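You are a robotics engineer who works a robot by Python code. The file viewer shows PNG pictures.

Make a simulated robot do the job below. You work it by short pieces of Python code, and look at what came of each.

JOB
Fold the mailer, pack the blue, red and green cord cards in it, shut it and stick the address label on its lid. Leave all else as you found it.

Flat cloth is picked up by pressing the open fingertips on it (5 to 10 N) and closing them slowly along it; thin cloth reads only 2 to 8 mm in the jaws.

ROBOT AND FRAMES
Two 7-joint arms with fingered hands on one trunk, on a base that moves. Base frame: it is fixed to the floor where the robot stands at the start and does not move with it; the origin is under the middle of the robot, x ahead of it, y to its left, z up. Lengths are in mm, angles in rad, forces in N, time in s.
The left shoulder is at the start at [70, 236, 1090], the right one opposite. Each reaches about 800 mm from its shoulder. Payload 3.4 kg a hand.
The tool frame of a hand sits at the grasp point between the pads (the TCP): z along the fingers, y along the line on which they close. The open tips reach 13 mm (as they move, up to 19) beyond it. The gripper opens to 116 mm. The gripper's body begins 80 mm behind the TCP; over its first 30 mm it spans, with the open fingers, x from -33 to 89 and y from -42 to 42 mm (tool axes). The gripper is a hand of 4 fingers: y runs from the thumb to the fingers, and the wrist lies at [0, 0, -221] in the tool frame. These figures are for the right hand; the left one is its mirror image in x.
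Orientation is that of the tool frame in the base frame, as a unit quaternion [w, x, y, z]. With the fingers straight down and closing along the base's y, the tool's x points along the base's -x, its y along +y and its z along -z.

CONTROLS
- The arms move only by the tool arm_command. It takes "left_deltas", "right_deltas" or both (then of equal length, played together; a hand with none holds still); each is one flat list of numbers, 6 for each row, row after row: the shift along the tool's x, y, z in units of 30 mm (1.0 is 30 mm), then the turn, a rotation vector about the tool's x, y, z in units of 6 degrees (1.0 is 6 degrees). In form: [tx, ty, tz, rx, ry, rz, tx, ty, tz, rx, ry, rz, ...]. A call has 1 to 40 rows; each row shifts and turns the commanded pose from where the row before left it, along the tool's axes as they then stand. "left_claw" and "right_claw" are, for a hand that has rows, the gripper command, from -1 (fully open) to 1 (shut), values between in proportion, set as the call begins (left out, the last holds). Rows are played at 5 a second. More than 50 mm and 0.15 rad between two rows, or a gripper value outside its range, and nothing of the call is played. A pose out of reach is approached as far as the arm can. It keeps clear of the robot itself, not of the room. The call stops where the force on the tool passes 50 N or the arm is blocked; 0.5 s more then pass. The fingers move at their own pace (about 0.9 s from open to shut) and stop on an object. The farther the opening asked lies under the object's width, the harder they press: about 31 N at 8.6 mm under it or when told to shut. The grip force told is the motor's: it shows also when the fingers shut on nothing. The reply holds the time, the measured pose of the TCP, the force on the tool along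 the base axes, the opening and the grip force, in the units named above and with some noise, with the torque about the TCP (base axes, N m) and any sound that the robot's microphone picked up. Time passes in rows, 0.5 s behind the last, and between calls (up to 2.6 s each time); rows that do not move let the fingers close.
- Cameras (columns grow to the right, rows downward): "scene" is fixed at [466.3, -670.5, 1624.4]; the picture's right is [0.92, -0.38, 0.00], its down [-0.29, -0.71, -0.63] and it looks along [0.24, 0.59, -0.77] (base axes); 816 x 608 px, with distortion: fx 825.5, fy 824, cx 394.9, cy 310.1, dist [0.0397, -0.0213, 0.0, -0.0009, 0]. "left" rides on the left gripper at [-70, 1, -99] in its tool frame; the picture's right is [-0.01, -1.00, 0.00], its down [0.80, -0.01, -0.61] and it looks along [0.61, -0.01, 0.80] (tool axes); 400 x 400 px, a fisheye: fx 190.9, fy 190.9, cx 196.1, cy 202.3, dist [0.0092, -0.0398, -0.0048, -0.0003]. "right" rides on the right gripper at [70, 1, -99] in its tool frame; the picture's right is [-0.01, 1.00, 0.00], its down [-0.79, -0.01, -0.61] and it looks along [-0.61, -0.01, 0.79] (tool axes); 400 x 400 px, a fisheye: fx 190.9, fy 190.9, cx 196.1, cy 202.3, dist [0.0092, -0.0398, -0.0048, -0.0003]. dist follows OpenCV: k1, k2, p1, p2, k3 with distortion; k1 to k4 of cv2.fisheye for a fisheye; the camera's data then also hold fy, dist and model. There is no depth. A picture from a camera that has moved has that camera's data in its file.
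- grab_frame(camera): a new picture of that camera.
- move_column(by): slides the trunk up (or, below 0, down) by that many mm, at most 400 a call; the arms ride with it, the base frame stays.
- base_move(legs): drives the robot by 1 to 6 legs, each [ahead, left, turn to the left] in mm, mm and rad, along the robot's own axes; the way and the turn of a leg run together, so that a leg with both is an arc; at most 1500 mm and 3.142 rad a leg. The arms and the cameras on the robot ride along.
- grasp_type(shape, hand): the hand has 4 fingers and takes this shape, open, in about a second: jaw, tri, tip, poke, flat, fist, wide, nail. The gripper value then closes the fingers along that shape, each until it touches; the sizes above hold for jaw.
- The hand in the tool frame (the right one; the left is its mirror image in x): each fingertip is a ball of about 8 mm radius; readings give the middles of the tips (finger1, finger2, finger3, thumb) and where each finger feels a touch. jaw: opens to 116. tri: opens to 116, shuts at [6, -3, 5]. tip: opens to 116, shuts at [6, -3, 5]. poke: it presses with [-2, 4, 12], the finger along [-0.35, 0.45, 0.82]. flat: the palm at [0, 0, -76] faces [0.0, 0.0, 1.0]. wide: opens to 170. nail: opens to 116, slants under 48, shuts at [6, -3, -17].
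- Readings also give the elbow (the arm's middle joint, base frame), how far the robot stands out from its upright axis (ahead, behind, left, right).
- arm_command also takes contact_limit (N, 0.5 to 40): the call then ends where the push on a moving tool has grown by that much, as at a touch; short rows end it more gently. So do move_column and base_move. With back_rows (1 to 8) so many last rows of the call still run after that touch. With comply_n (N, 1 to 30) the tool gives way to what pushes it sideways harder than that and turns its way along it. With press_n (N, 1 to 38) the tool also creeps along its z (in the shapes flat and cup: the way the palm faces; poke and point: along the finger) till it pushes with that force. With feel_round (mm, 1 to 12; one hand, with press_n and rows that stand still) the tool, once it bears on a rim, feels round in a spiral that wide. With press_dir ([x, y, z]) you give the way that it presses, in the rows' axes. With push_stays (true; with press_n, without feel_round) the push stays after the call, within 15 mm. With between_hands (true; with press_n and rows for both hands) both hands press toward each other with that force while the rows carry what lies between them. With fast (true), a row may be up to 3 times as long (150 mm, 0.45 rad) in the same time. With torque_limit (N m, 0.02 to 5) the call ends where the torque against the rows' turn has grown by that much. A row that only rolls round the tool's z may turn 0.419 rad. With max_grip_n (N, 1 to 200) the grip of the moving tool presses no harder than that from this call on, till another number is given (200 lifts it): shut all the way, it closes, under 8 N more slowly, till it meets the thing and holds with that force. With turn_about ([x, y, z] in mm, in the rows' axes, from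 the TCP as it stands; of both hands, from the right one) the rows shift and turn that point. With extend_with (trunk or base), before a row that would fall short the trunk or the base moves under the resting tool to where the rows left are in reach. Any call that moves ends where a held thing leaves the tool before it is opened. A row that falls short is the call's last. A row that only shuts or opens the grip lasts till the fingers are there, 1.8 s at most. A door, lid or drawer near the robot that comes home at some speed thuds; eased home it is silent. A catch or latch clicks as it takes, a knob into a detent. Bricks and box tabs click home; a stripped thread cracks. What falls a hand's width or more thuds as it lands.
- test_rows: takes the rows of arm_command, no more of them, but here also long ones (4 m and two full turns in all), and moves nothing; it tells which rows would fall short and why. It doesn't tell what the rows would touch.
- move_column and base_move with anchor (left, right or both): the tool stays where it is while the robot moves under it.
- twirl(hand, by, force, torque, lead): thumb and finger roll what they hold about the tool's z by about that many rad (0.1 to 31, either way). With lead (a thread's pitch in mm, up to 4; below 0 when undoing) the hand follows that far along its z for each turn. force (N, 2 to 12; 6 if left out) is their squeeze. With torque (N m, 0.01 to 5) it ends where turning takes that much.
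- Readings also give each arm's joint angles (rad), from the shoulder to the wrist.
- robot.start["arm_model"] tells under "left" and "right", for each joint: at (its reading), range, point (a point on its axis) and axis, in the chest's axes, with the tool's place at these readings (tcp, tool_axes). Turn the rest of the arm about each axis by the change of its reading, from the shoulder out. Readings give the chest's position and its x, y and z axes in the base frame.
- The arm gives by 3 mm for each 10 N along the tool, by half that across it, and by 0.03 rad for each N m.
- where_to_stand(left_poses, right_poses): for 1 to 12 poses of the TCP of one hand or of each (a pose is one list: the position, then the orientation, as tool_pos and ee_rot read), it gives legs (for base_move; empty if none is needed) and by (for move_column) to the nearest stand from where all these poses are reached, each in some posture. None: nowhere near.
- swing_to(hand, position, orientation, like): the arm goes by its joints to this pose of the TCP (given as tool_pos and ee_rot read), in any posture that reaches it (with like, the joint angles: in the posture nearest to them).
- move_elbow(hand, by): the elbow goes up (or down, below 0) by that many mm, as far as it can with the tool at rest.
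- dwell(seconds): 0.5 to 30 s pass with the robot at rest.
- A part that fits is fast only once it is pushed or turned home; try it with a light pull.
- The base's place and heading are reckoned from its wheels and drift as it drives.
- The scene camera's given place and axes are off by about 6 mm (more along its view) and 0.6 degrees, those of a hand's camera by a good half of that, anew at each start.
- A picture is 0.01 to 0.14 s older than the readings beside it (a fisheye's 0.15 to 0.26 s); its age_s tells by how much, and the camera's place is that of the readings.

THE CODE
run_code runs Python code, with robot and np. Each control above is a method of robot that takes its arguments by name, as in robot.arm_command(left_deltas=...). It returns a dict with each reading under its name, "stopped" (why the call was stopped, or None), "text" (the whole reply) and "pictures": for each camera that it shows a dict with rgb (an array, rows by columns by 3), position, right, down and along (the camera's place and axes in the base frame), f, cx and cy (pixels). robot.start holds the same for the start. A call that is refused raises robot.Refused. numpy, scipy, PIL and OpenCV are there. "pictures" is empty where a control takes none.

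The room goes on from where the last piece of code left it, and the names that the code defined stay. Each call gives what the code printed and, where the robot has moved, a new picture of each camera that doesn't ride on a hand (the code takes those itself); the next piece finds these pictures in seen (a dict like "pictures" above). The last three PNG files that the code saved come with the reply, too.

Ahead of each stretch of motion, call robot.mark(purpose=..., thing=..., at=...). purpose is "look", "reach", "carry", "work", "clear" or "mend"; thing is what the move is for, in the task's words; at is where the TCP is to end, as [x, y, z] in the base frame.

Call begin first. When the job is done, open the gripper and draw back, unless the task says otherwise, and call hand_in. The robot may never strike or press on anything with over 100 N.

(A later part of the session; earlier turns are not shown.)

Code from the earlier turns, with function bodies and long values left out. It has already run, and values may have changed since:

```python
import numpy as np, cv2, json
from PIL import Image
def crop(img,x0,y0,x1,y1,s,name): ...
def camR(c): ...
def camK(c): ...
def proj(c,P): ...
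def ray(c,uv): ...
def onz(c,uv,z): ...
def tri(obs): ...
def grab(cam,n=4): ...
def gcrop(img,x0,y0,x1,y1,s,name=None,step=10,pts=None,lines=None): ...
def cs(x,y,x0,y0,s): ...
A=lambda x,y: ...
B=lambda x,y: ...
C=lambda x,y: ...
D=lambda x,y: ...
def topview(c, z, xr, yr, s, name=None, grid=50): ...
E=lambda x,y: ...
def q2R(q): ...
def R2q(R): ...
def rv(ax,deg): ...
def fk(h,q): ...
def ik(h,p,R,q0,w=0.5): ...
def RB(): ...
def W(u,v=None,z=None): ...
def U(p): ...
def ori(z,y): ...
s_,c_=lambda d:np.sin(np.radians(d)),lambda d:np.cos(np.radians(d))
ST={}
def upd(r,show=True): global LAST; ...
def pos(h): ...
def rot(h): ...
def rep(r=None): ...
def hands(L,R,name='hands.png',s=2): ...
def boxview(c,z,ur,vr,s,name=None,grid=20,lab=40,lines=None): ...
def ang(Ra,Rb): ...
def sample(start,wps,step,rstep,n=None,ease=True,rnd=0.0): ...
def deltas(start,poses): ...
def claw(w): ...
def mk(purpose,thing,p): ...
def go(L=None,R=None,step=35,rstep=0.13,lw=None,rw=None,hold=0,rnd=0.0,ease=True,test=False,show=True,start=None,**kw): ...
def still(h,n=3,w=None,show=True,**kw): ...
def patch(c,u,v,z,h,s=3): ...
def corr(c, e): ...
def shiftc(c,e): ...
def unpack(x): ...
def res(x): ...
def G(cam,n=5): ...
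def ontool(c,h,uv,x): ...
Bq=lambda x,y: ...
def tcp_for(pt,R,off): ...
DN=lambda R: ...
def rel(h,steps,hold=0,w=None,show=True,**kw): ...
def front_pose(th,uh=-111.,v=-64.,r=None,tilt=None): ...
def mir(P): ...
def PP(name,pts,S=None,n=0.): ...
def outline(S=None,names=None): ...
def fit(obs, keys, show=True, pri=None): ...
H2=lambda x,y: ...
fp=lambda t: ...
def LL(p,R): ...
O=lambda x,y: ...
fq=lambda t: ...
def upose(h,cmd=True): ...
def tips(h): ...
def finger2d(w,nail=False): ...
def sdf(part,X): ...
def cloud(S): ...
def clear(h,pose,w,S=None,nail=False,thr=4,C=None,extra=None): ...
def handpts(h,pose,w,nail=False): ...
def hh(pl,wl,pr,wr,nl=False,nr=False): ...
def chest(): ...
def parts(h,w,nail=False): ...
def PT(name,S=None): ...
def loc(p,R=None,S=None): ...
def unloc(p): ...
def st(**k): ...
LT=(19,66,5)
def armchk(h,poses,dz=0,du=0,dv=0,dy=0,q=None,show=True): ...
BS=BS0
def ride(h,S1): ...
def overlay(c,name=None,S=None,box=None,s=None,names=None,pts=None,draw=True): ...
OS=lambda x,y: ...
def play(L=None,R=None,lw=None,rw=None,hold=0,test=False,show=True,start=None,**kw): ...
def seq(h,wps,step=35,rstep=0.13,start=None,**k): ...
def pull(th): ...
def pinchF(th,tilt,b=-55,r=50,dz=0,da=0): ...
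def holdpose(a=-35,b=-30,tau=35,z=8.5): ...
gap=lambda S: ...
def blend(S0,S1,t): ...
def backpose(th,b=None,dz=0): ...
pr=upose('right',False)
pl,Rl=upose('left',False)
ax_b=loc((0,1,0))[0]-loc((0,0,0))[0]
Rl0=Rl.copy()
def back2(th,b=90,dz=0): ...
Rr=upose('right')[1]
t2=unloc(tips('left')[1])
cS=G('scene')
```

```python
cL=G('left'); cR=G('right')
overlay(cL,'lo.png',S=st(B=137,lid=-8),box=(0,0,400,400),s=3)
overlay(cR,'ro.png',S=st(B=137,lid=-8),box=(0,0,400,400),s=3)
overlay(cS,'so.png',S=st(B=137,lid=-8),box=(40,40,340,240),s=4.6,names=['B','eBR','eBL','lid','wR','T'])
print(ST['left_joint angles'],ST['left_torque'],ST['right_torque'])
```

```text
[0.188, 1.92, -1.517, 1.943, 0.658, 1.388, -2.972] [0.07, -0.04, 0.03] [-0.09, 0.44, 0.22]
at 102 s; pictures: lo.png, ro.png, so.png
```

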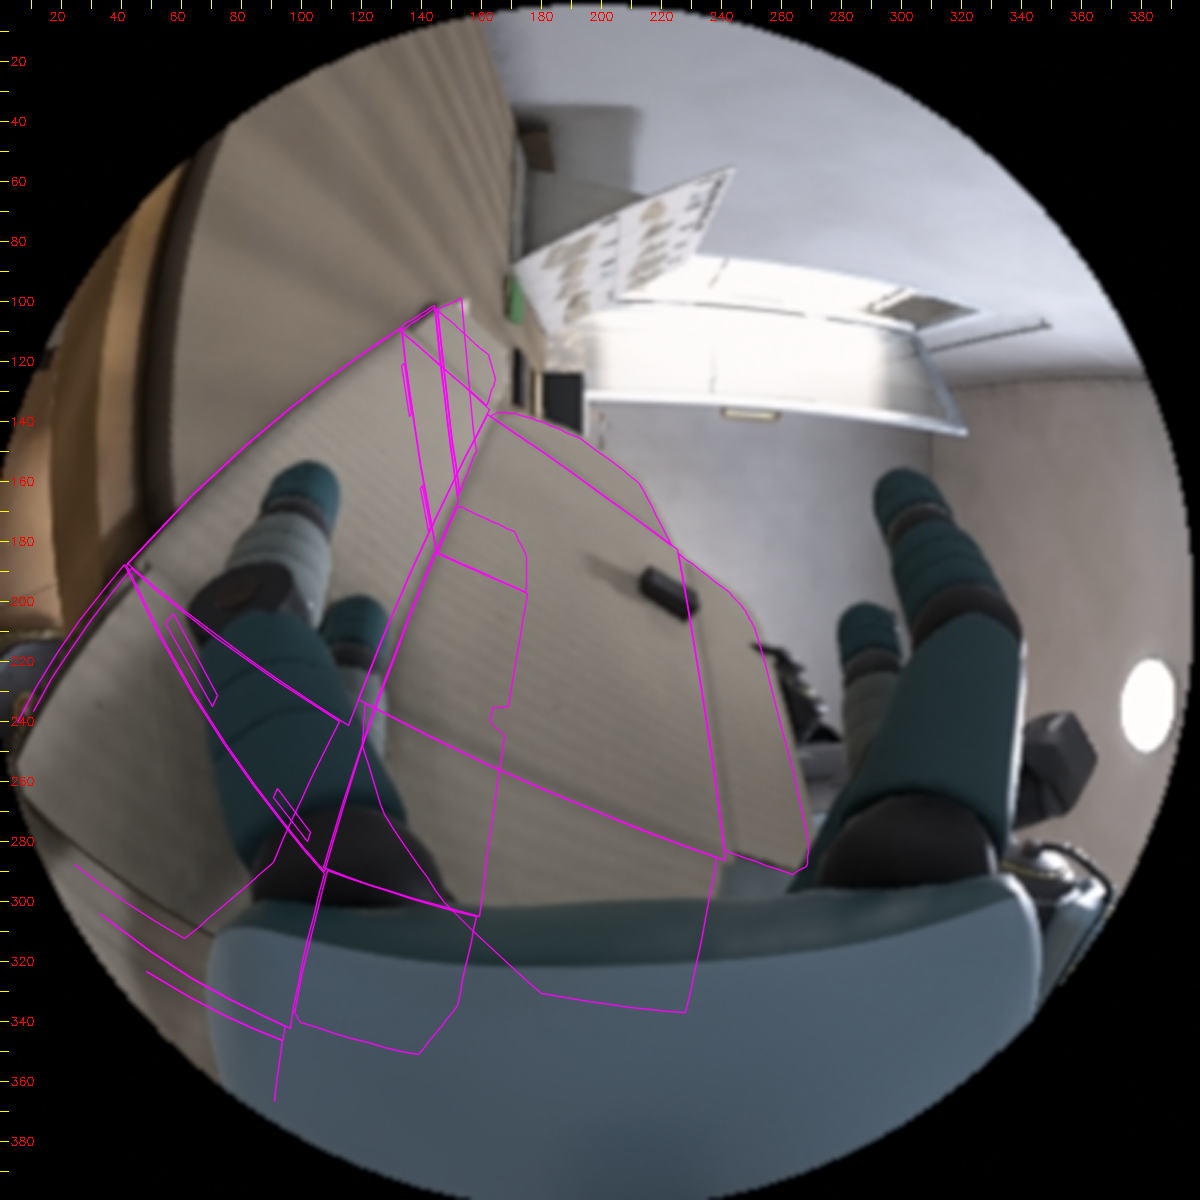

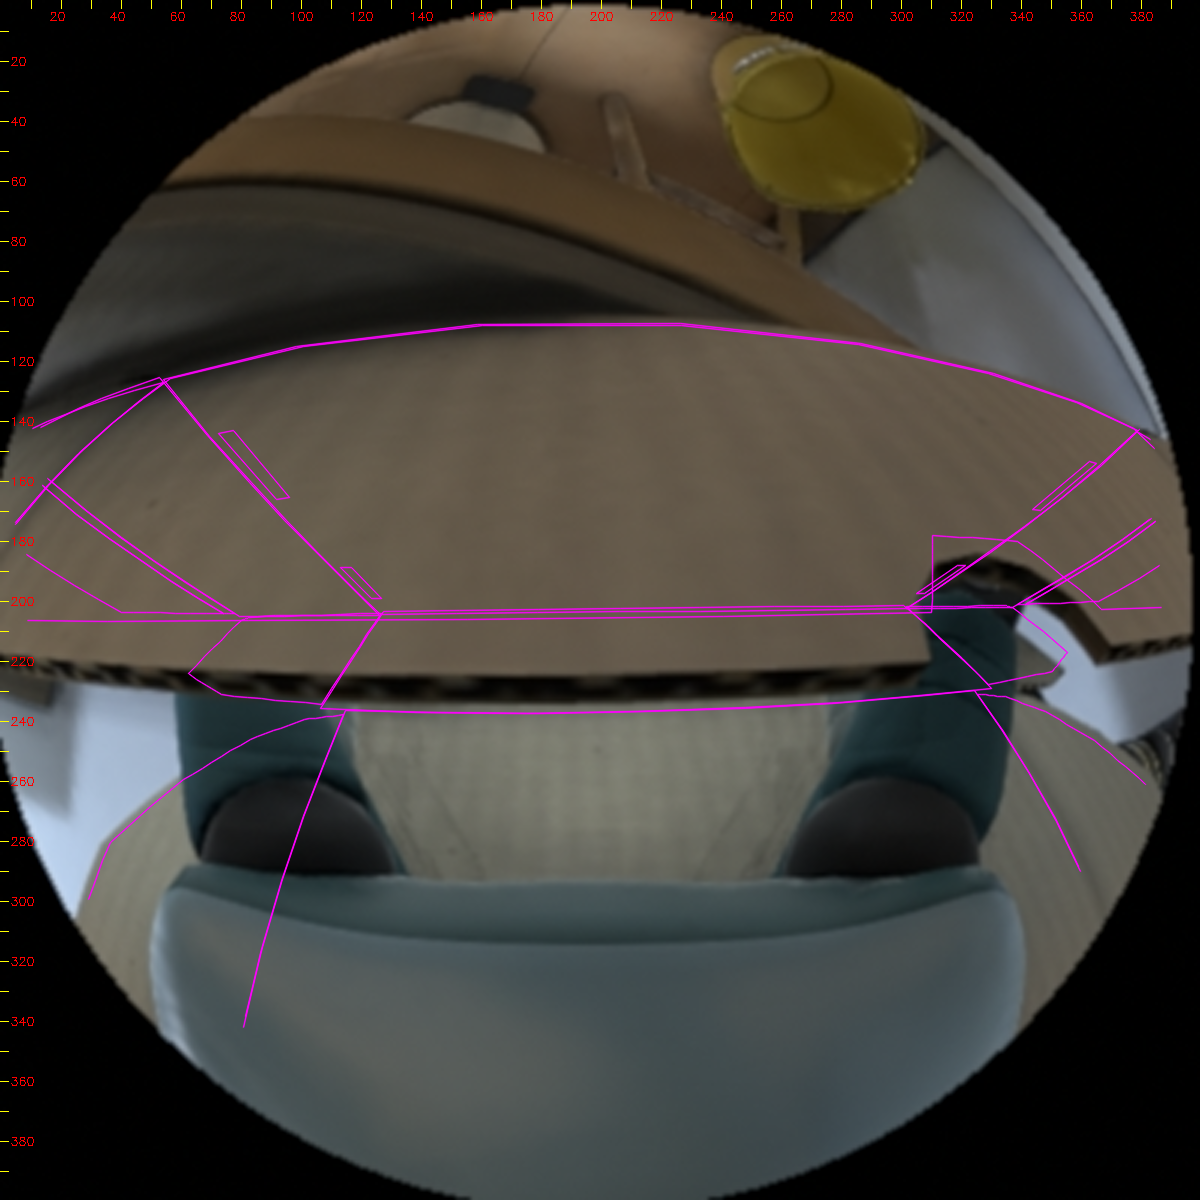

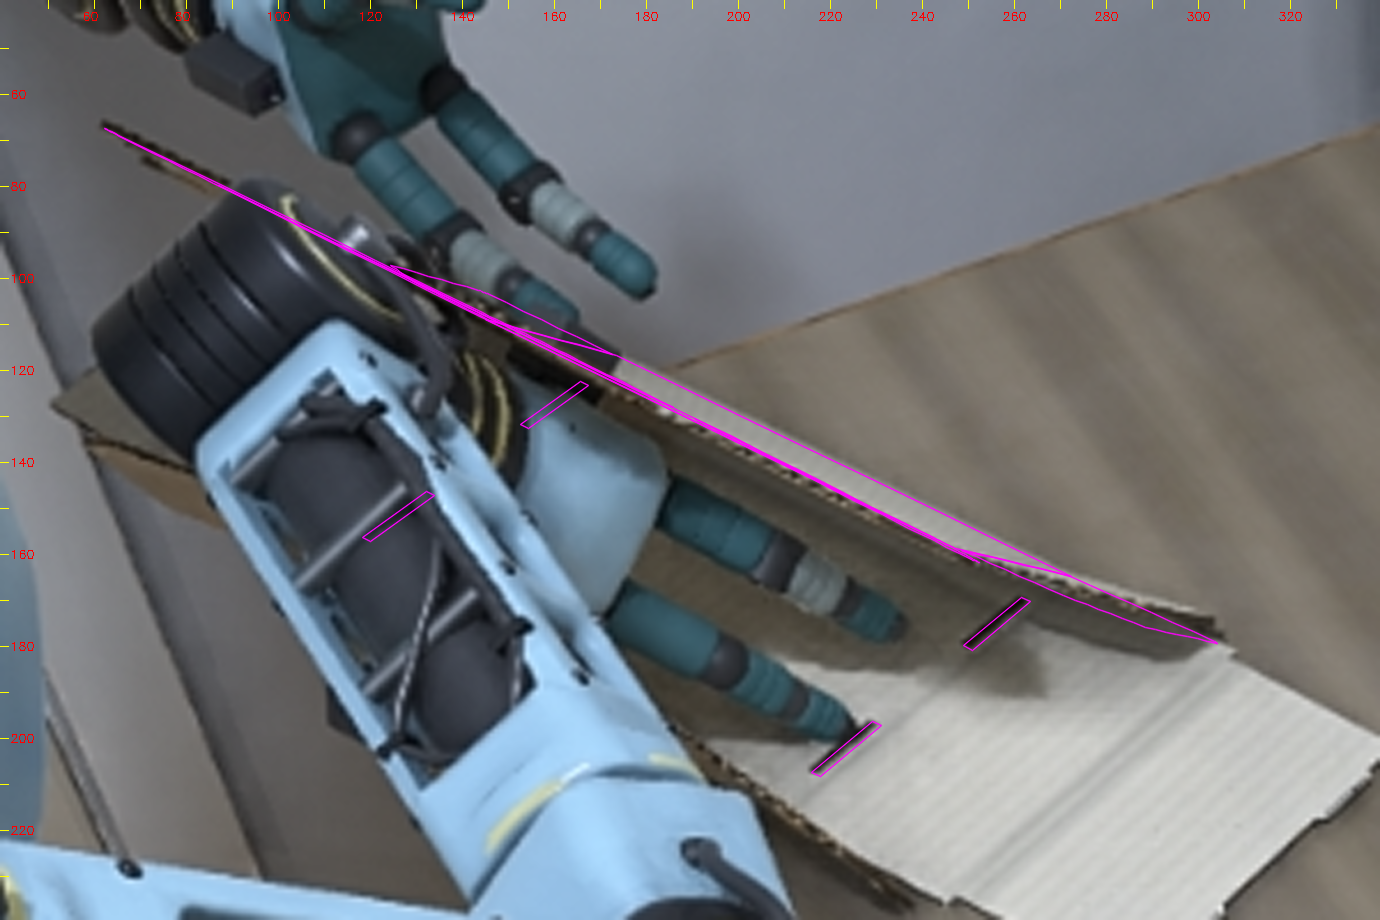

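```python
ims=[overlay(cR,None,S=st(B=137,lid=-8,F=f),box=(0,150,400,270),s=3,names=['F']) for f in (64,68,72)]
Image.fromarray(np.vstack(ims)).save('ro.png')
ims=[overlay(cS,None,S=st(B=137,lid=-8,F=f),box=(170,180,290,260),s=5,names=['F','eFR']) for f in (60,66,72)]
Image.fromarray(np.hstack(ims)).save('so.png')
for f in (60,64,68,72,76): print(f,clear('right',upose('right',False),116,st(B=137,lid=-8,F=f),thr=5))
```

```text
60 [(-8.5, 'T', 'wrist'), (-8.5, 'lid', 'bbox'), (-2.6, 'base', 'thd'), (-1.2, 'base', 'f1d'), (-0.0, 'table', 'thd'), (0.8, 'table', 'f1d'), (3.6, 'T', 'neck')]
64 [(-8.5, 'T', 'wrist'), (-8.5, 'lid', 'bbox'), (-2.6, 'base', 'thd'), (-1.2, 'base', 'f1d'), (-0.0, 'table', 'thd'), (0.8, 'table', 'f1d'), (3.6, 'T', 'neck')]
68 [(-8.5, 'T', 'wrist'), (-8.5, 'lid', 'bbox'), (-2.6, 'base', 'thd'), (-1.2, 'base', 'f1d'), (-0.0, 'table', 'thd'), (0.8, 'table', 'f1d'), (3.6, 'T', 'neck'), (4.7, 'F', 'body')]
72 [(-8.5, 'T', 'wrist'), (-8.5, 'lid', 'bbox'), (-2.6, 'base', 'thd'), (-1.2, 'base', 'f1d'), (-0.0, 'table', 'thd'), (0.8, 'table', 'f1d'), (1.5, 'F', 'body'), (3.6, 'T', 'neck'), (3.8, 'F', 'thp'), (4.4, 'F', 'f1p')]
76 [(-8.5, 'T', 'wrist'), (-8.5, 'lid', 'bbox'), (-2.6, 'base', 'thd'), (-1.2, 'base', 'f1d'), (-0.6, 'F', 'thp'), (-0.0, 'table', 'thd'), (0.2, 'F', 'f1p'), (0.8, 'table', 'f1d'), (1.4, 'F', 'body'), (3.6, 'T', 'neck')]
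at 102 s; pictures: ro.png, so.png
```

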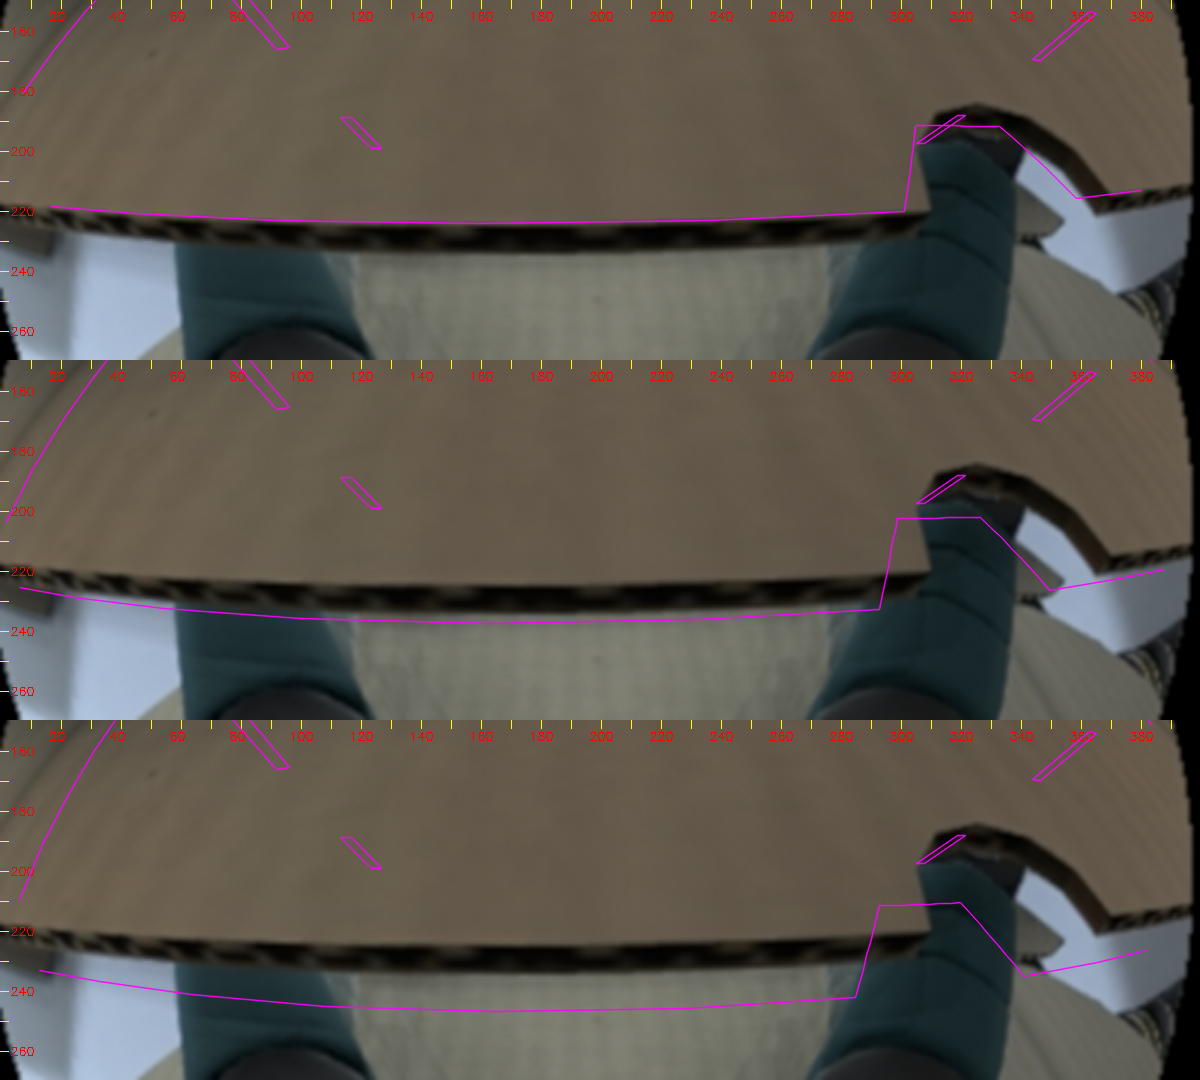

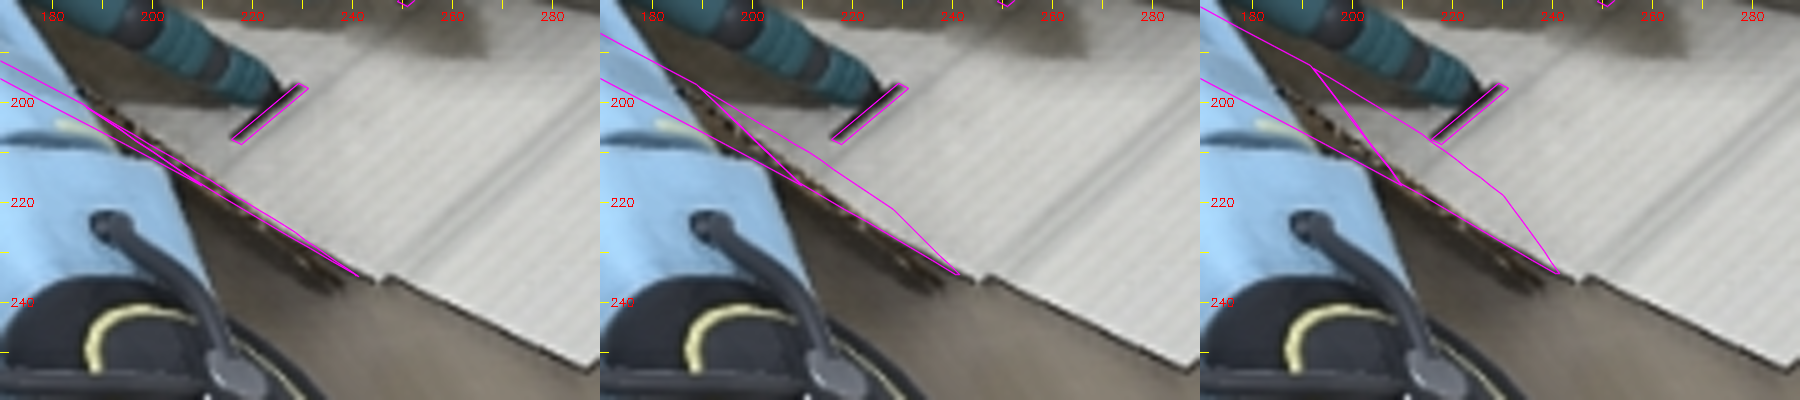

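```python
BS['F']=64
def wallang(t,ah=72.8,sg=1):
    t=unloc(t); x=sg*(t[0]-ah); return np.degrees(np.arctan2(t[2],x))+np.degrees(np.arcsin(9/np.hypot(t[2],x)))
d=loc((-8.5,0,-13))[0]-loc((0,0,0))[0]
mk('work','mailer back wall',upose('left')[0]+d)
rel('left',[d/4]*4,contact_limit=10)
print(unloc(tips('left')[1]),wallang(tips('left')[1]))
cL=G('left'); b=wallang(tips('left')[1])
overlay(cL,'lo.png',S=st(B=b,lid=-(b-131)*1.4),box=(0,0,400,400),s=3,names=['B','lid','T','wR'])
```

```text
t 103.3 stopped: stopped in row 4 (left hand): the force on the tool changed by as much as was asked; the commanded pose now lies on the row's line, as far along as the tool got
  left U [-92.6 258.7 109.9] z [ 0.39 -0.92 -0.02] y [ 0.    0.02 -1.  ] F [ 3.3  1.7 14.1] w 115.5 g 0.0 elb [-255.  461.  409.]
  right U [-113.   115.3   22.2] z [ 0.5   0.26 -0.82] y [-0.45  0.9   0.01] F [ 1.9 -1.1 31.2] w 115.3 g 0.0 elb [-223. -246.  161.]
  | left_touch: [-, [23.1, 72.9, 11.1], -, -]
  | right_still pressing with: 32
  | right_touch: [[22.7, 72.5, 9.9], -, -, [21.6, -65.9, 9.6]]
  | left joints allow a turn about the tool's z of: [0.0, -6.283]
  | stopped in row 4 (left hand): the force on the tool changed by as much as was asked; the commanded pose now lies on the row's line, as far along as the tool got
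[36.47768989 88.84154797 43.41663957] 139.06419897065123
at 103 s; pictures: scene, lo.png
```

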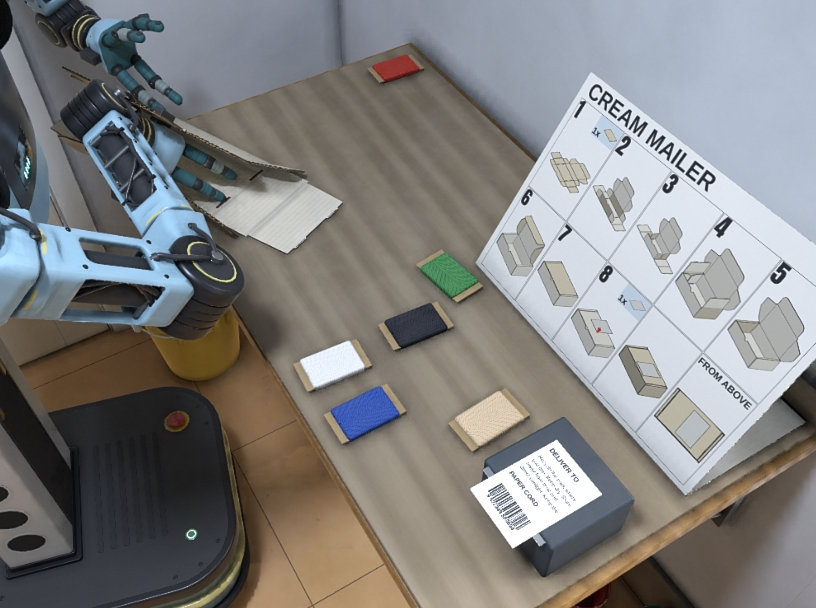

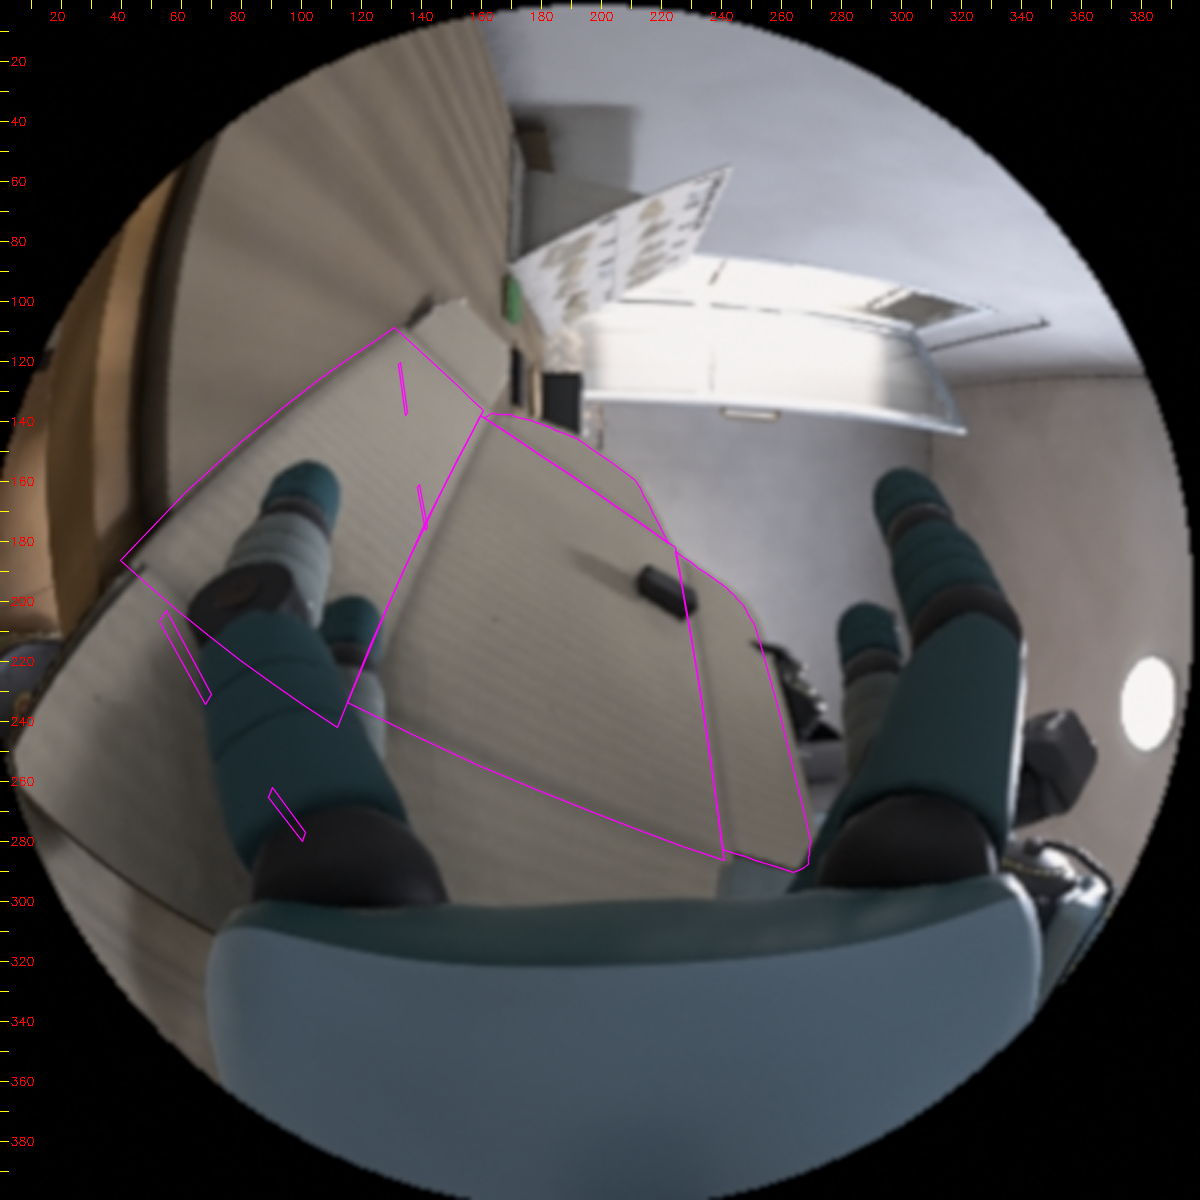

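```python
for w in (0,20,40,60,116): print(w,np.round(finger2d(w,False),1).tolist(),np.round(finger2d(w,True),1).tolist())
print([j['range'] for j in ST['arm_model']['left']['joints']] if 'joints' in ST['arm_model']['left'] else ST['arm_model']['left'])
def Rside(sg,tilt,cam=-1,yaw=0,h=None):
    # hand leaning out over side sg(+1 left), tilt from vertical; camera toward a*cam
    h=h or ('left' if sg>0 else 'right')
    z=np.array([0,-sg*s_(tilt),-c_(tilt)]); x=np.array([cam*(1 if h=='right' else -1),0,0.])
    return rv((0,0,1),yaw)@np.c_[x,np.cross(z,x),z]
for S1 in (st(u=-75,v=55),st(u=-70,v=48,yaw=8)):
  for cam in (1,-1):
    print(S1['yaw'],'cam',cam)
    q0=np.array(ST['left_joint angles']); 
    if cam<0: q0[6]+=np.pi
    armchk('left',[loc(p,Rside(1,t,cam),S1) for p,t in (((110,170,40),55),((20,80,30),45),((-125,105,50),45),((-40,105,45),45),((0,262,-20),50),((0,150,120),45),((0,80,70),30),((0,107,35),0))],q=q0)
```

```text
0 [[27.0, -77.0], [36.1, -32.6], [19.1, -10.9], [8.0, 5.0]] [[27.0, -77.0], [48.6, -37.2], [21.7, -30.7], [8.0, -17.0]]
20 [[27.0, -77.0], [43.1, -34.7], [27.7, -11.8], [18.0, 5.0]] [[27.0, -77.0], [56.6, -42.7], [31.7, -30.7], [18.0, -17.0]]
40 [[27.0, -77.0], [48.7, -37.2], [36.2, -12.6], [28.0, 5.0]] [[27.0, -77.0], [62.5, -48.9], [41.7, -30.7], [28.0, -17.0]]
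60 [[27.0, -77.0], [52.6, -39.7], [44.2, -13.4], [38.0, 5.0]] [[27.0, -77.0], [52.6, -39.7], [44.2, -13.4], [38.0, 5.0]]
116 [[27.0, -77.0], [53.2, -40.0], [62.6, -14.1], [66.0, 5.0]] [[27.0, -77.0], [53.2, -40.0], [62.6, -14.1], [66.0, 5.0]]
{'at': [1.58057, 0.2604, -1.22033, 1.68232, -1.52123, 1.91951, -0.13858], 'range': [[-1.15192, 2.96706], [-0.40143, 2.56563], [-2.56563, 2.56563], [0.03491, 2.51327], [-2.86234, 2.86234], [-2.00713, 2.00713], [-3.00197, 3.00197]], 'point': [[67.3, 170.9, 0.0], [67.3, 237.8, -0.1], [146.6, 258.9, 0.8], [338.4, 282.2, 13.0], [379.2, 196.3, 47.9], [405.7, 4.3, 118.9], [405.9, 4.2, 63.9]], 'axis': [[0.0, -1.0, 0.0015], [-0.0123, 0.0015, 0.9999], [-0.9662, -0.2574, -0.0114], [0.0999, -0.3332, -0.9375], [-0.1285, 0.93, -0.3443], [0.9904, 0.1381, 0.0035], [-0.0039, 0.0022, 1.0]], 'slides': [False, False, False, False, False, False, False], 'tcp': [406.5, 3.9, -102.5], 'tool_axes': [[-1.0, 0.0001, -0.0039], [0.0001, 1.0, -0.0022], [0.0039, -0.0022, -1.0]]}
24.656752882753672 cam 1
  e 0.0 [ 0.05  2.05 -1.17  2.1   0.59  0.68 -2.72] elb [-243.  446.  445.] wr [-122.  420.  167.]
  e 0.6 [ 0.35  1.91 -1.26  2.51  0.48 -0.04 -2.63] elb [-259.  463.  405.] wr [-155.  279.  186.]
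  e 65.1 [ 1.13  2.06 -2.57  2.51  0.18  0.25 -3.  ] elb [-360.  471.  367.] wr [-287.  296.  129.]
  e 35.4 [ 0.78  1.99 -1.84  2.51 -0.21  0.18 -2.18] elb [-312.  470.  398.] wr [-196.  307.  168.]
  e 0.0 [ 1.02  2.2  -2.25  2.11 -0.12  0.63 -2.56] elb [-381.  461.  400.] wr [-255.  447.  122.]
  e 34.1 [ 0.7   2.38 -1.5   2.51 -0.22  0.6  -1.93] elb [-370.  432.  479.] wr [-172.  368.  256.]
  e 39.1 [-0.28  2.33 -0.42  2.51 -0.33  0.13 -1.29] elb [-189.  383.  507.] wr [-102.  246.  249.]
  e 12.7 [-0.62  2.57  0.12  2.51 -1.52  0.55  0.4 ] elb [-124.  303.  514.] wr [-102.  148.  253.]
24.656752882753672 cam -1
  e 0.0 [ 0.05  2.05 -1.17  2.1   0.59  0.68  0.42] elb [-243.  446.  445.] wr [-122.  420.  167.]
  e 0.7 [-0.38  2.14 -0.67  2.51  1.75  0.33 -0.59] elb [-185.  416.  456.] wr [-155.  279.  186.]
  e 64.9 [-1.1   1.96 -0.61  2.51  1.46  0.88 -0.92] elb [-160.  429.  361.] wr [-296.  291.  126.]
  e 35.4 [ 0.6   1.98 -1.69  2.51  0.19  0.18  0.58] elb [-295.  468.  408.] wr [-196.  307.  168.]
  e 0.0 [ 0.71  2.08 -2.08  2.11  0.25  0.64  0.27] elb [-332.  465.  417.] wr [-255.  447.  122.]
  e 34.1 [ 0.63  2.39 -1.46  2.51 -0.14  0.59  1.13] elb [-360.  429.  488.] wr [-172.  368.  256.]
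  e 39.2 [-0.28  2.33 -0.42  2.51 -0.31  0.12  1.84] elb [-189.  383.  507.] wr [-102.  246.  249.]
  e 34.2 [-0.49  2.57 -0.06  2.49 -1.12  0.43  3.  ] elb [-147.  314.  530.] wr [-86. 183. 262.]
8 cam 1
  e 0.0 [-0.59  2.09 -0.46  1.78  0.48  0.89 -2.55] elb [-164.  415.  430.] wr [-10. 411. 167.]
  e 0.0 [-0.47  2.12 -0.43  2.3   0.54  0.3  -2.6 ] elb [-172.  412.  449.] wr [-83. 285. 187.]
  e 36.0 [ 0.3   2.03 -1.49  2.51  0.05  0.36 -2.63] elb [-273.  457.  434.] wr [-206.  320.  170.]
  e 0.0 [ 0.07  2.08 -1.01  2.49  0.06  0.25 -2.33] elb [-243.  442.  454.] wr [-146.  301.  202.]
  e 0.0 [ 0.08  1.9  -1.29  1.84  0.17  0.84 -2.68] elb [-243.  459.  405.] wr [-130.  475.  122.]
  e 0.0 [ 0.13  2.43 -0.95  2.42  0.25  0.64 -2.34] elb [-271.  394.  534.] wr [-113.  352.  277.]
  e 1.1 [-0.32  2.47 -0.35  2.51  0.3   0.16 -2.06] elb [-181.  351.  531.] wr [-95. 237. 261.]
  e 0.0 [-0.59  2.57  0.09  2.46 -1.5   0.53  0.04] elb [-128.  305.  518.] wr [-85. 154. 256.]
8 cam -1
  e 0.0 [-0.59  2.08 -0.46  1.78  0.47  0.89  0.6 ] elb [-164.  415.  430.] wr [-10. 411. 167.]
  e 0.0 [-0.47  2.12 -0.43  2.3   0.53  0.3   0.55] elb [-172.  412.  449.] wr [-83. 285. 187.]
  e 36.0 [ 0.3   2.03 -1.49  2.51  0.05  0.36  0.51] elb [-273.  457.  434.] wr [-206.  320.  170.]
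  e 0.0 [ 0.07  2.08 -1.01  2.49  0.06  0.25  0.81] elb [-243.  442.  454.] wr [-146.  302.  202.]
  e 0.0 [ 0.08  1.9  -1.3   1.84  0.17  0.84  0.46] elb [-243.  459.  405.] wr [-130.  475.  122.]
  e 0.0 [ 0.13  2.43 -0.95  2.42  0.25  0.64  0.8 ] elb [-271.  394.  533.] wr [-113.  352.  277.]
  e 1.2 [-0.32  2.47 -0.35  2.51  0.3   0.16  1.09] elb [-181.  351.  531.] wr [-95. 237. 261.]
  e 0.0 [-0.6   2.52  0.1   2.46  1.62 -0.57  0.05] elb [-129.  315.  512.] wr [-85. 154. 256.]
at 103 s; pictures: none, as the robot has not moved
```

```python
TP=(((110,170,40),55),((20,80,30),45),((-125,105,50),45),((-40,105,45),45),((0,262,-20),50),((0,150,120),45),((0,80,70),30),((0,107,35),0))
for S1,kw in ((st(u=-75,v=55),dict(dz=130)),(st(u=-70,v=48,yaw=8),dict(dz=100)),(st(u=-70,v=48,yaw=8),dict(du=-60,dv=-70,dz=40)),(st(u=-75,v=55),dict(du=-70,dv=-90,dz=40,dy=10))):
  for cam in (1,):
    print(S1['yaw'],'cam',cam,kw)
    q0=np.array(ST['left_joint angles']); 
    armchk('left',[loc(p,Rside(1,t,cam),S1) for p,t in TP],q=q0,**kw)
    print(' right'); armchk('right',[loc((27,-96,13),Rside(-1,0,-1),S1)],**kw)
```

```text
24.656752882753672 cam 1 {'dz': 130}
  e 0.0 [ 0.26  1.58 -1.43  1.72  0.45  0.62 -2.77] elb [-234.  463.  447.] wr [-122.  420.  167.]
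  e 0.0 [-0.54  1.41 -0.54  2.11  0.23 -0.04 -2.67] elb [-254.  462.  409.] wr [-155.  278.  187.]
  e 0.0 [-1.15  1.25 -0.34  2.38 -0.83 -0.3  -2.01] elb [-321.  468.  408.] wr [-298.  241.  207.]
  e 0.0 [-1.15  1.52 -0.15  2.28 -1.11 -0.23 -1.39] elb [-250.  467.  438.] wr [-220.  276.  202.]
  e 0.0 [-0.95  1.47 -0.57  1.67 -2.49 -0.72 -0.08] elb [-265.  468.  426.] wr [-255.  447.  122.]
  e 0.0 [-0.55  2.12 -0.87  2.42 -1.68 -0.58 -0.53] elb [-174.  418.  568.] wr [-203.  334.  277.]
  e 0.0 [-1.12  2.57 -0.13  2.4  -0.72 -0.64 -0.84] elb [-64. 294. 545.] wr [-154.  228.  262.]
  e 13.4 [-1.15  2.57  0.16  2.31  0.83 -0.49 -2.12] elb [-60. 286. 541.] wr [-115.  163.  267.]
 right
  e 0.0 [ 0.83 -0.17 -1.36  0.98  0.79 -1.42 -1.13] elb [-217. -235.  300.] wr [-10. -21. 234.]
8 cam 1 {'dz': 100}
  e 0.0 [ 0.59  1.45 -1.43  1.51 -0.22  0.82 -2.2 ] elb [-210.  452.  394.] wr [-10. 411. 167.]
  e 0.0 [ 0.65  1.49 -1.56  2.03 -0.88  0.3  -1.55] elb [-215.  455.  402.] wr [-83. 285. 187.]
  e 0.0 [ 1.03  1.78 -2.31  2.4  -0.86  0.06 -1.9 ] elb [-284.  475.  443.] wr [-230.  290.  207.]
  e 0.0 [ 1.11  1.68 -2.14  2.22 -0.86  0.24 -1.7 ] elb [-256.  470.  430.] wr [-146.  301.  202.]
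  e 0.0 [ 0.95  1.55 -2.21  1.52  0.13  0.82 -2.73] elb [-230.  462.  410.] wr [-130.  475.  122.]
  e 0.0 [ 0.61  1.94 -1.46  2.26 -0.54  0.49 -1.86] elb [-283.  468.  501.] wr [-113.  352.  277.]
  e 0.0 [ 0.67  1.58 -1.4   2.32 -1.85  0.57 -0.47] elb [-224.  461.  424.] wr [-96. 237. 262.]
  e 0.0 [ 0.77  1.26 -1.44  2.27 -2.18  1.26 -0.09] elb [-172.  425.  365.] wr [-85. 154. 256.]
 right
  e 0.0 [ 0.81 -0.02 -1.32  1.27  0.78 -1.55 -0.77] elb [-225. -276.  260.] wr [-30. -43. 234.]
8 cam 1 {'du': -60, 'dv': -70, 'dz': 40}
  e 2.6 [-1.15  2.01 -0.    1.25  0.41  1.14 -2.45] elb [-197.  342.  403.] wr [-12. 410. 170.]
  e 0.0 [-0.75  2.12 -0.31  1.91  0.49  0.58 -2.57] elb [-204.  333.  462.] wr [-83. 285. 187.]
  e 0.0 [-0.17  2.12 -1.07  2.35  0.57  0.46 -3.  ] elb [-278.  361.  499.] wr [-230.  290.  207.]
  e 0.0 [-0.43  2.12 -0.69  2.11  0.5   0.56 -2.71] elb [-241.  348.  487.] wr [-146.  301.  202.]
  e 0.0 [-0.53  1.64 -0.6   1.3   0.04  1.1  -2.53] elb [-282.  391.  373.] wr [-130.  475.  122.]
  e 0.0 [-0.14  2.25 -0.85  2.02  0.28  0.81 -2.42] elb [-277.  340.  533.] wr [-113.  352.  277.]
  e 0.0 [-0.5   2.39 -0.42  2.18  0.36  0.36 -2.27] elb [-213.  292.  538.] wr [-96. 237. 262.]
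  e 0.0 [-0.7   2.57 -0.12  2.2  -1.25  0.36 -0.44] elb [-171.  236.  537.] wr [-85. 154. 256.]
 right
  e 0.0 [ 1.07 -0.4  -1.34  0.72  0.95 -1.5  -0.87] elb [-249. -252.  274.] wr [-30. -43. 234.]
24.656752882753672 cam 1 {'du': -70, 'dv': -90, 'dz': 40, 'dy': 10}
  e 0.0 [ 0.65  1.5  -1.29  1.46 -0.31  0.89 -1.95] elb [-365.  397.  349.] wr [-122.  420.  167.]
  e 0.0 [ 0.65  1.55 -1.31  2.   -0.95  0.45 -1.28] elb [-375.  400.  361.] wr [-155.  278.  187.]
  e 0.0 [ 0.58  1.89 -1.58  2.49 -1.    0.12 -1.41] elb [-432.  400.  429.] wr [-298.  241.  207.]
  e 0.0 [ 0.7   1.76 -1.47  2.23 -0.86  0.34 -1.41] elb [-413.  404.  401.] wr [-220.  276.  202.]
  e 0.0 [ 0.77  1.7  -1.81  1.61 -0.03  0.82 -2.42] elb [-409.  404.  382.] wr [-255.  447.  122.]
  e 0.0 [ 0.49  2.   -1.12  2.19 -0.43  0.58 -1.67] elb [-433.  390.  468.] wr [-203.  334.  277.]
  e 0.0 [ 0.56  1.6  -1.01  2.22 -1.55  0.74 -0.55] elb [-378.  401.  376.] wr [-154.  228.  262.]
  e 0.0 [ 0.74  1.27 -1.1   2.14 -1.94  1.42 -0.21] elb [-320.  375.  312.] wr [-120.  152.  256.]
 right
  e 0.0 [ 1.08 -0.4  -1.16  0.57  0.83 -1.49 -1.17] elb [-230. -228.  279.] wr [-10. -21. 234.]
at 103 s; pictures: none, as the robot has not moved
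```

```python
S1=st(u=-70,v=53,yaw=8)
Pe=loc((150,165,38),Rside(1,60,1),S1)
p0,R0=upose('left',False)
P1=(loc(unloc(p0)+np.array([52,2,-8]))[0],R0)
path=seq('left',[P1,Pe],step=28,rstep=0.1,rnd=0.8)
for i,P in enumerate(path):
    w=max(10,116-(i+1)*0.2/0.9*116)
    b=139
    while b>72 and not [c for c in clear('left',P,w,st(B=b-3,lid=0),thr=0) if c[1] in('B','lid','wL','eBL','T')]: b-=3
    print(i,unloc(P[0]).round(),round(w),'B',b,clear('left',P,w,st(B=b,lid=0),thr=6)[:3])
armchk('left',path[::2]); play(L=path,test=True)
```

```text
0 [ 67.  94. 106.] 90 B 127 [(1.2, 'eBL', 'f2p'), (1.7, 'eBL', 'f2m'), (1.8, 'B', 'f2m')]
1 [ 93.  94. 103.] 64 B 103 [(2.6, 'eBL', 'f2p'), (3.5, 'eBL', 'f2m'), (4.3, 'B', 'f2m')]
2 [112.  88.  96.] 39 B 88 [(4.8, 'wL', 'f3p'), (5.2, 'lid', 'f3m'), (5.2, 'wL', 'f3m')]
3 [125.  75.  86.] 13 B 82 [(5.1, 'wL', 'f3p'), (5.7, 'lid', 'f3p'), (5.8, 'wL', 'body')]
4 [137.  61.  75.] 10 B 79 [(2.5, 'wL', 'bbox')]
5 [150.  47.  65.] 10 B 70 [(1.3, 'wL', 'bbox')]
6 [162.  33.  54.] 10 B 70 []
7 [174.  19.  43.] 10 B 70 []
8 [180.  12.  38.] 10 B 70 []
  e 0.0 [ 0.2   1.9  -1.49  1.91  0.66  1.38 -2.94] elb [-255.  463.  402.] wr [-168.  468.  110.]
  e 0.0 [ 0.22  1.83 -1.39  1.76  0.61  1.34 -2.78] elb [-249.  465.  385.] wr [-120.  482.  109.]
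  e 0.0 [ 0.24  1.79 -1.22  1.71  0.41  1.14 -2.58] elb [-242.  465.  375.] wr [-67. 470. 125.]
  e 0.0 [ 0.27  1.68 -1.05  1.63  0.07  1.01 -2.28] elb [-232.  464.  351.] wr [-12. 448. 140.]
  e 0.0 [ 0.36  1.56 -0.97  1.55 -0.28  0.99 -1.99] elb [-220.  459.  322.] wr [ 29. 427. 149.]
9 rows: ['every row is in reach', 'left fingertips at the last pose, as now bent (base frame): [[710.0, 544.0, 733.0], [673.0, 533.0, 733.0], [693.0, 471.0, 850.0], [730.0, 481.0, 847.0]]']
at 103 s; pictures: scene
```

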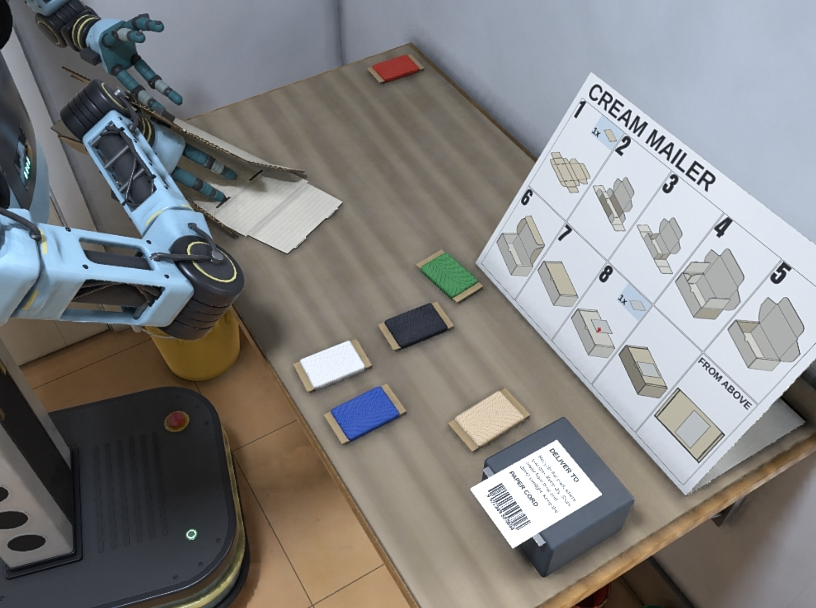

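```python
mk('reach','mailer back left ear',Pe[0])
play(L=path,lw=10)
cS=G('scene'); cL=G('left'); BS.update(B=72,lid=-2)
overlay(cS,'so.png'); overlay(cL,'lo.png',box=(0,0,400,400),s=3)
```

```text
t 106.0 stopped: None
  left U [ 56.4 233.4  31.7] z [ 0.11 -0.86 -0.5 ] y [-0.08  0.49 -0.87] F [ 0.9 -0.8 -0.4] w 8.2 g 0.2 elb [-216.  456.  316.]
  right U [-112.6  115.8   21.7] z [ 0.5   0.26 -0.83] y [-0.44  0.9   0.01] F [ 0.  -1.2 30.4] w 115.3 g 0.0 elb [-223. -246.  161.]
  | right_still pressing with: 32
  | right_touch: [[22.7, 74.0, 9.5], -, -, [21.0, -66.1, 8.2]]
  | left joints allow a turn about the tool's z of: [1.047, -4.887]
at 106 s; pictures: scene, so.png, lo.png
```

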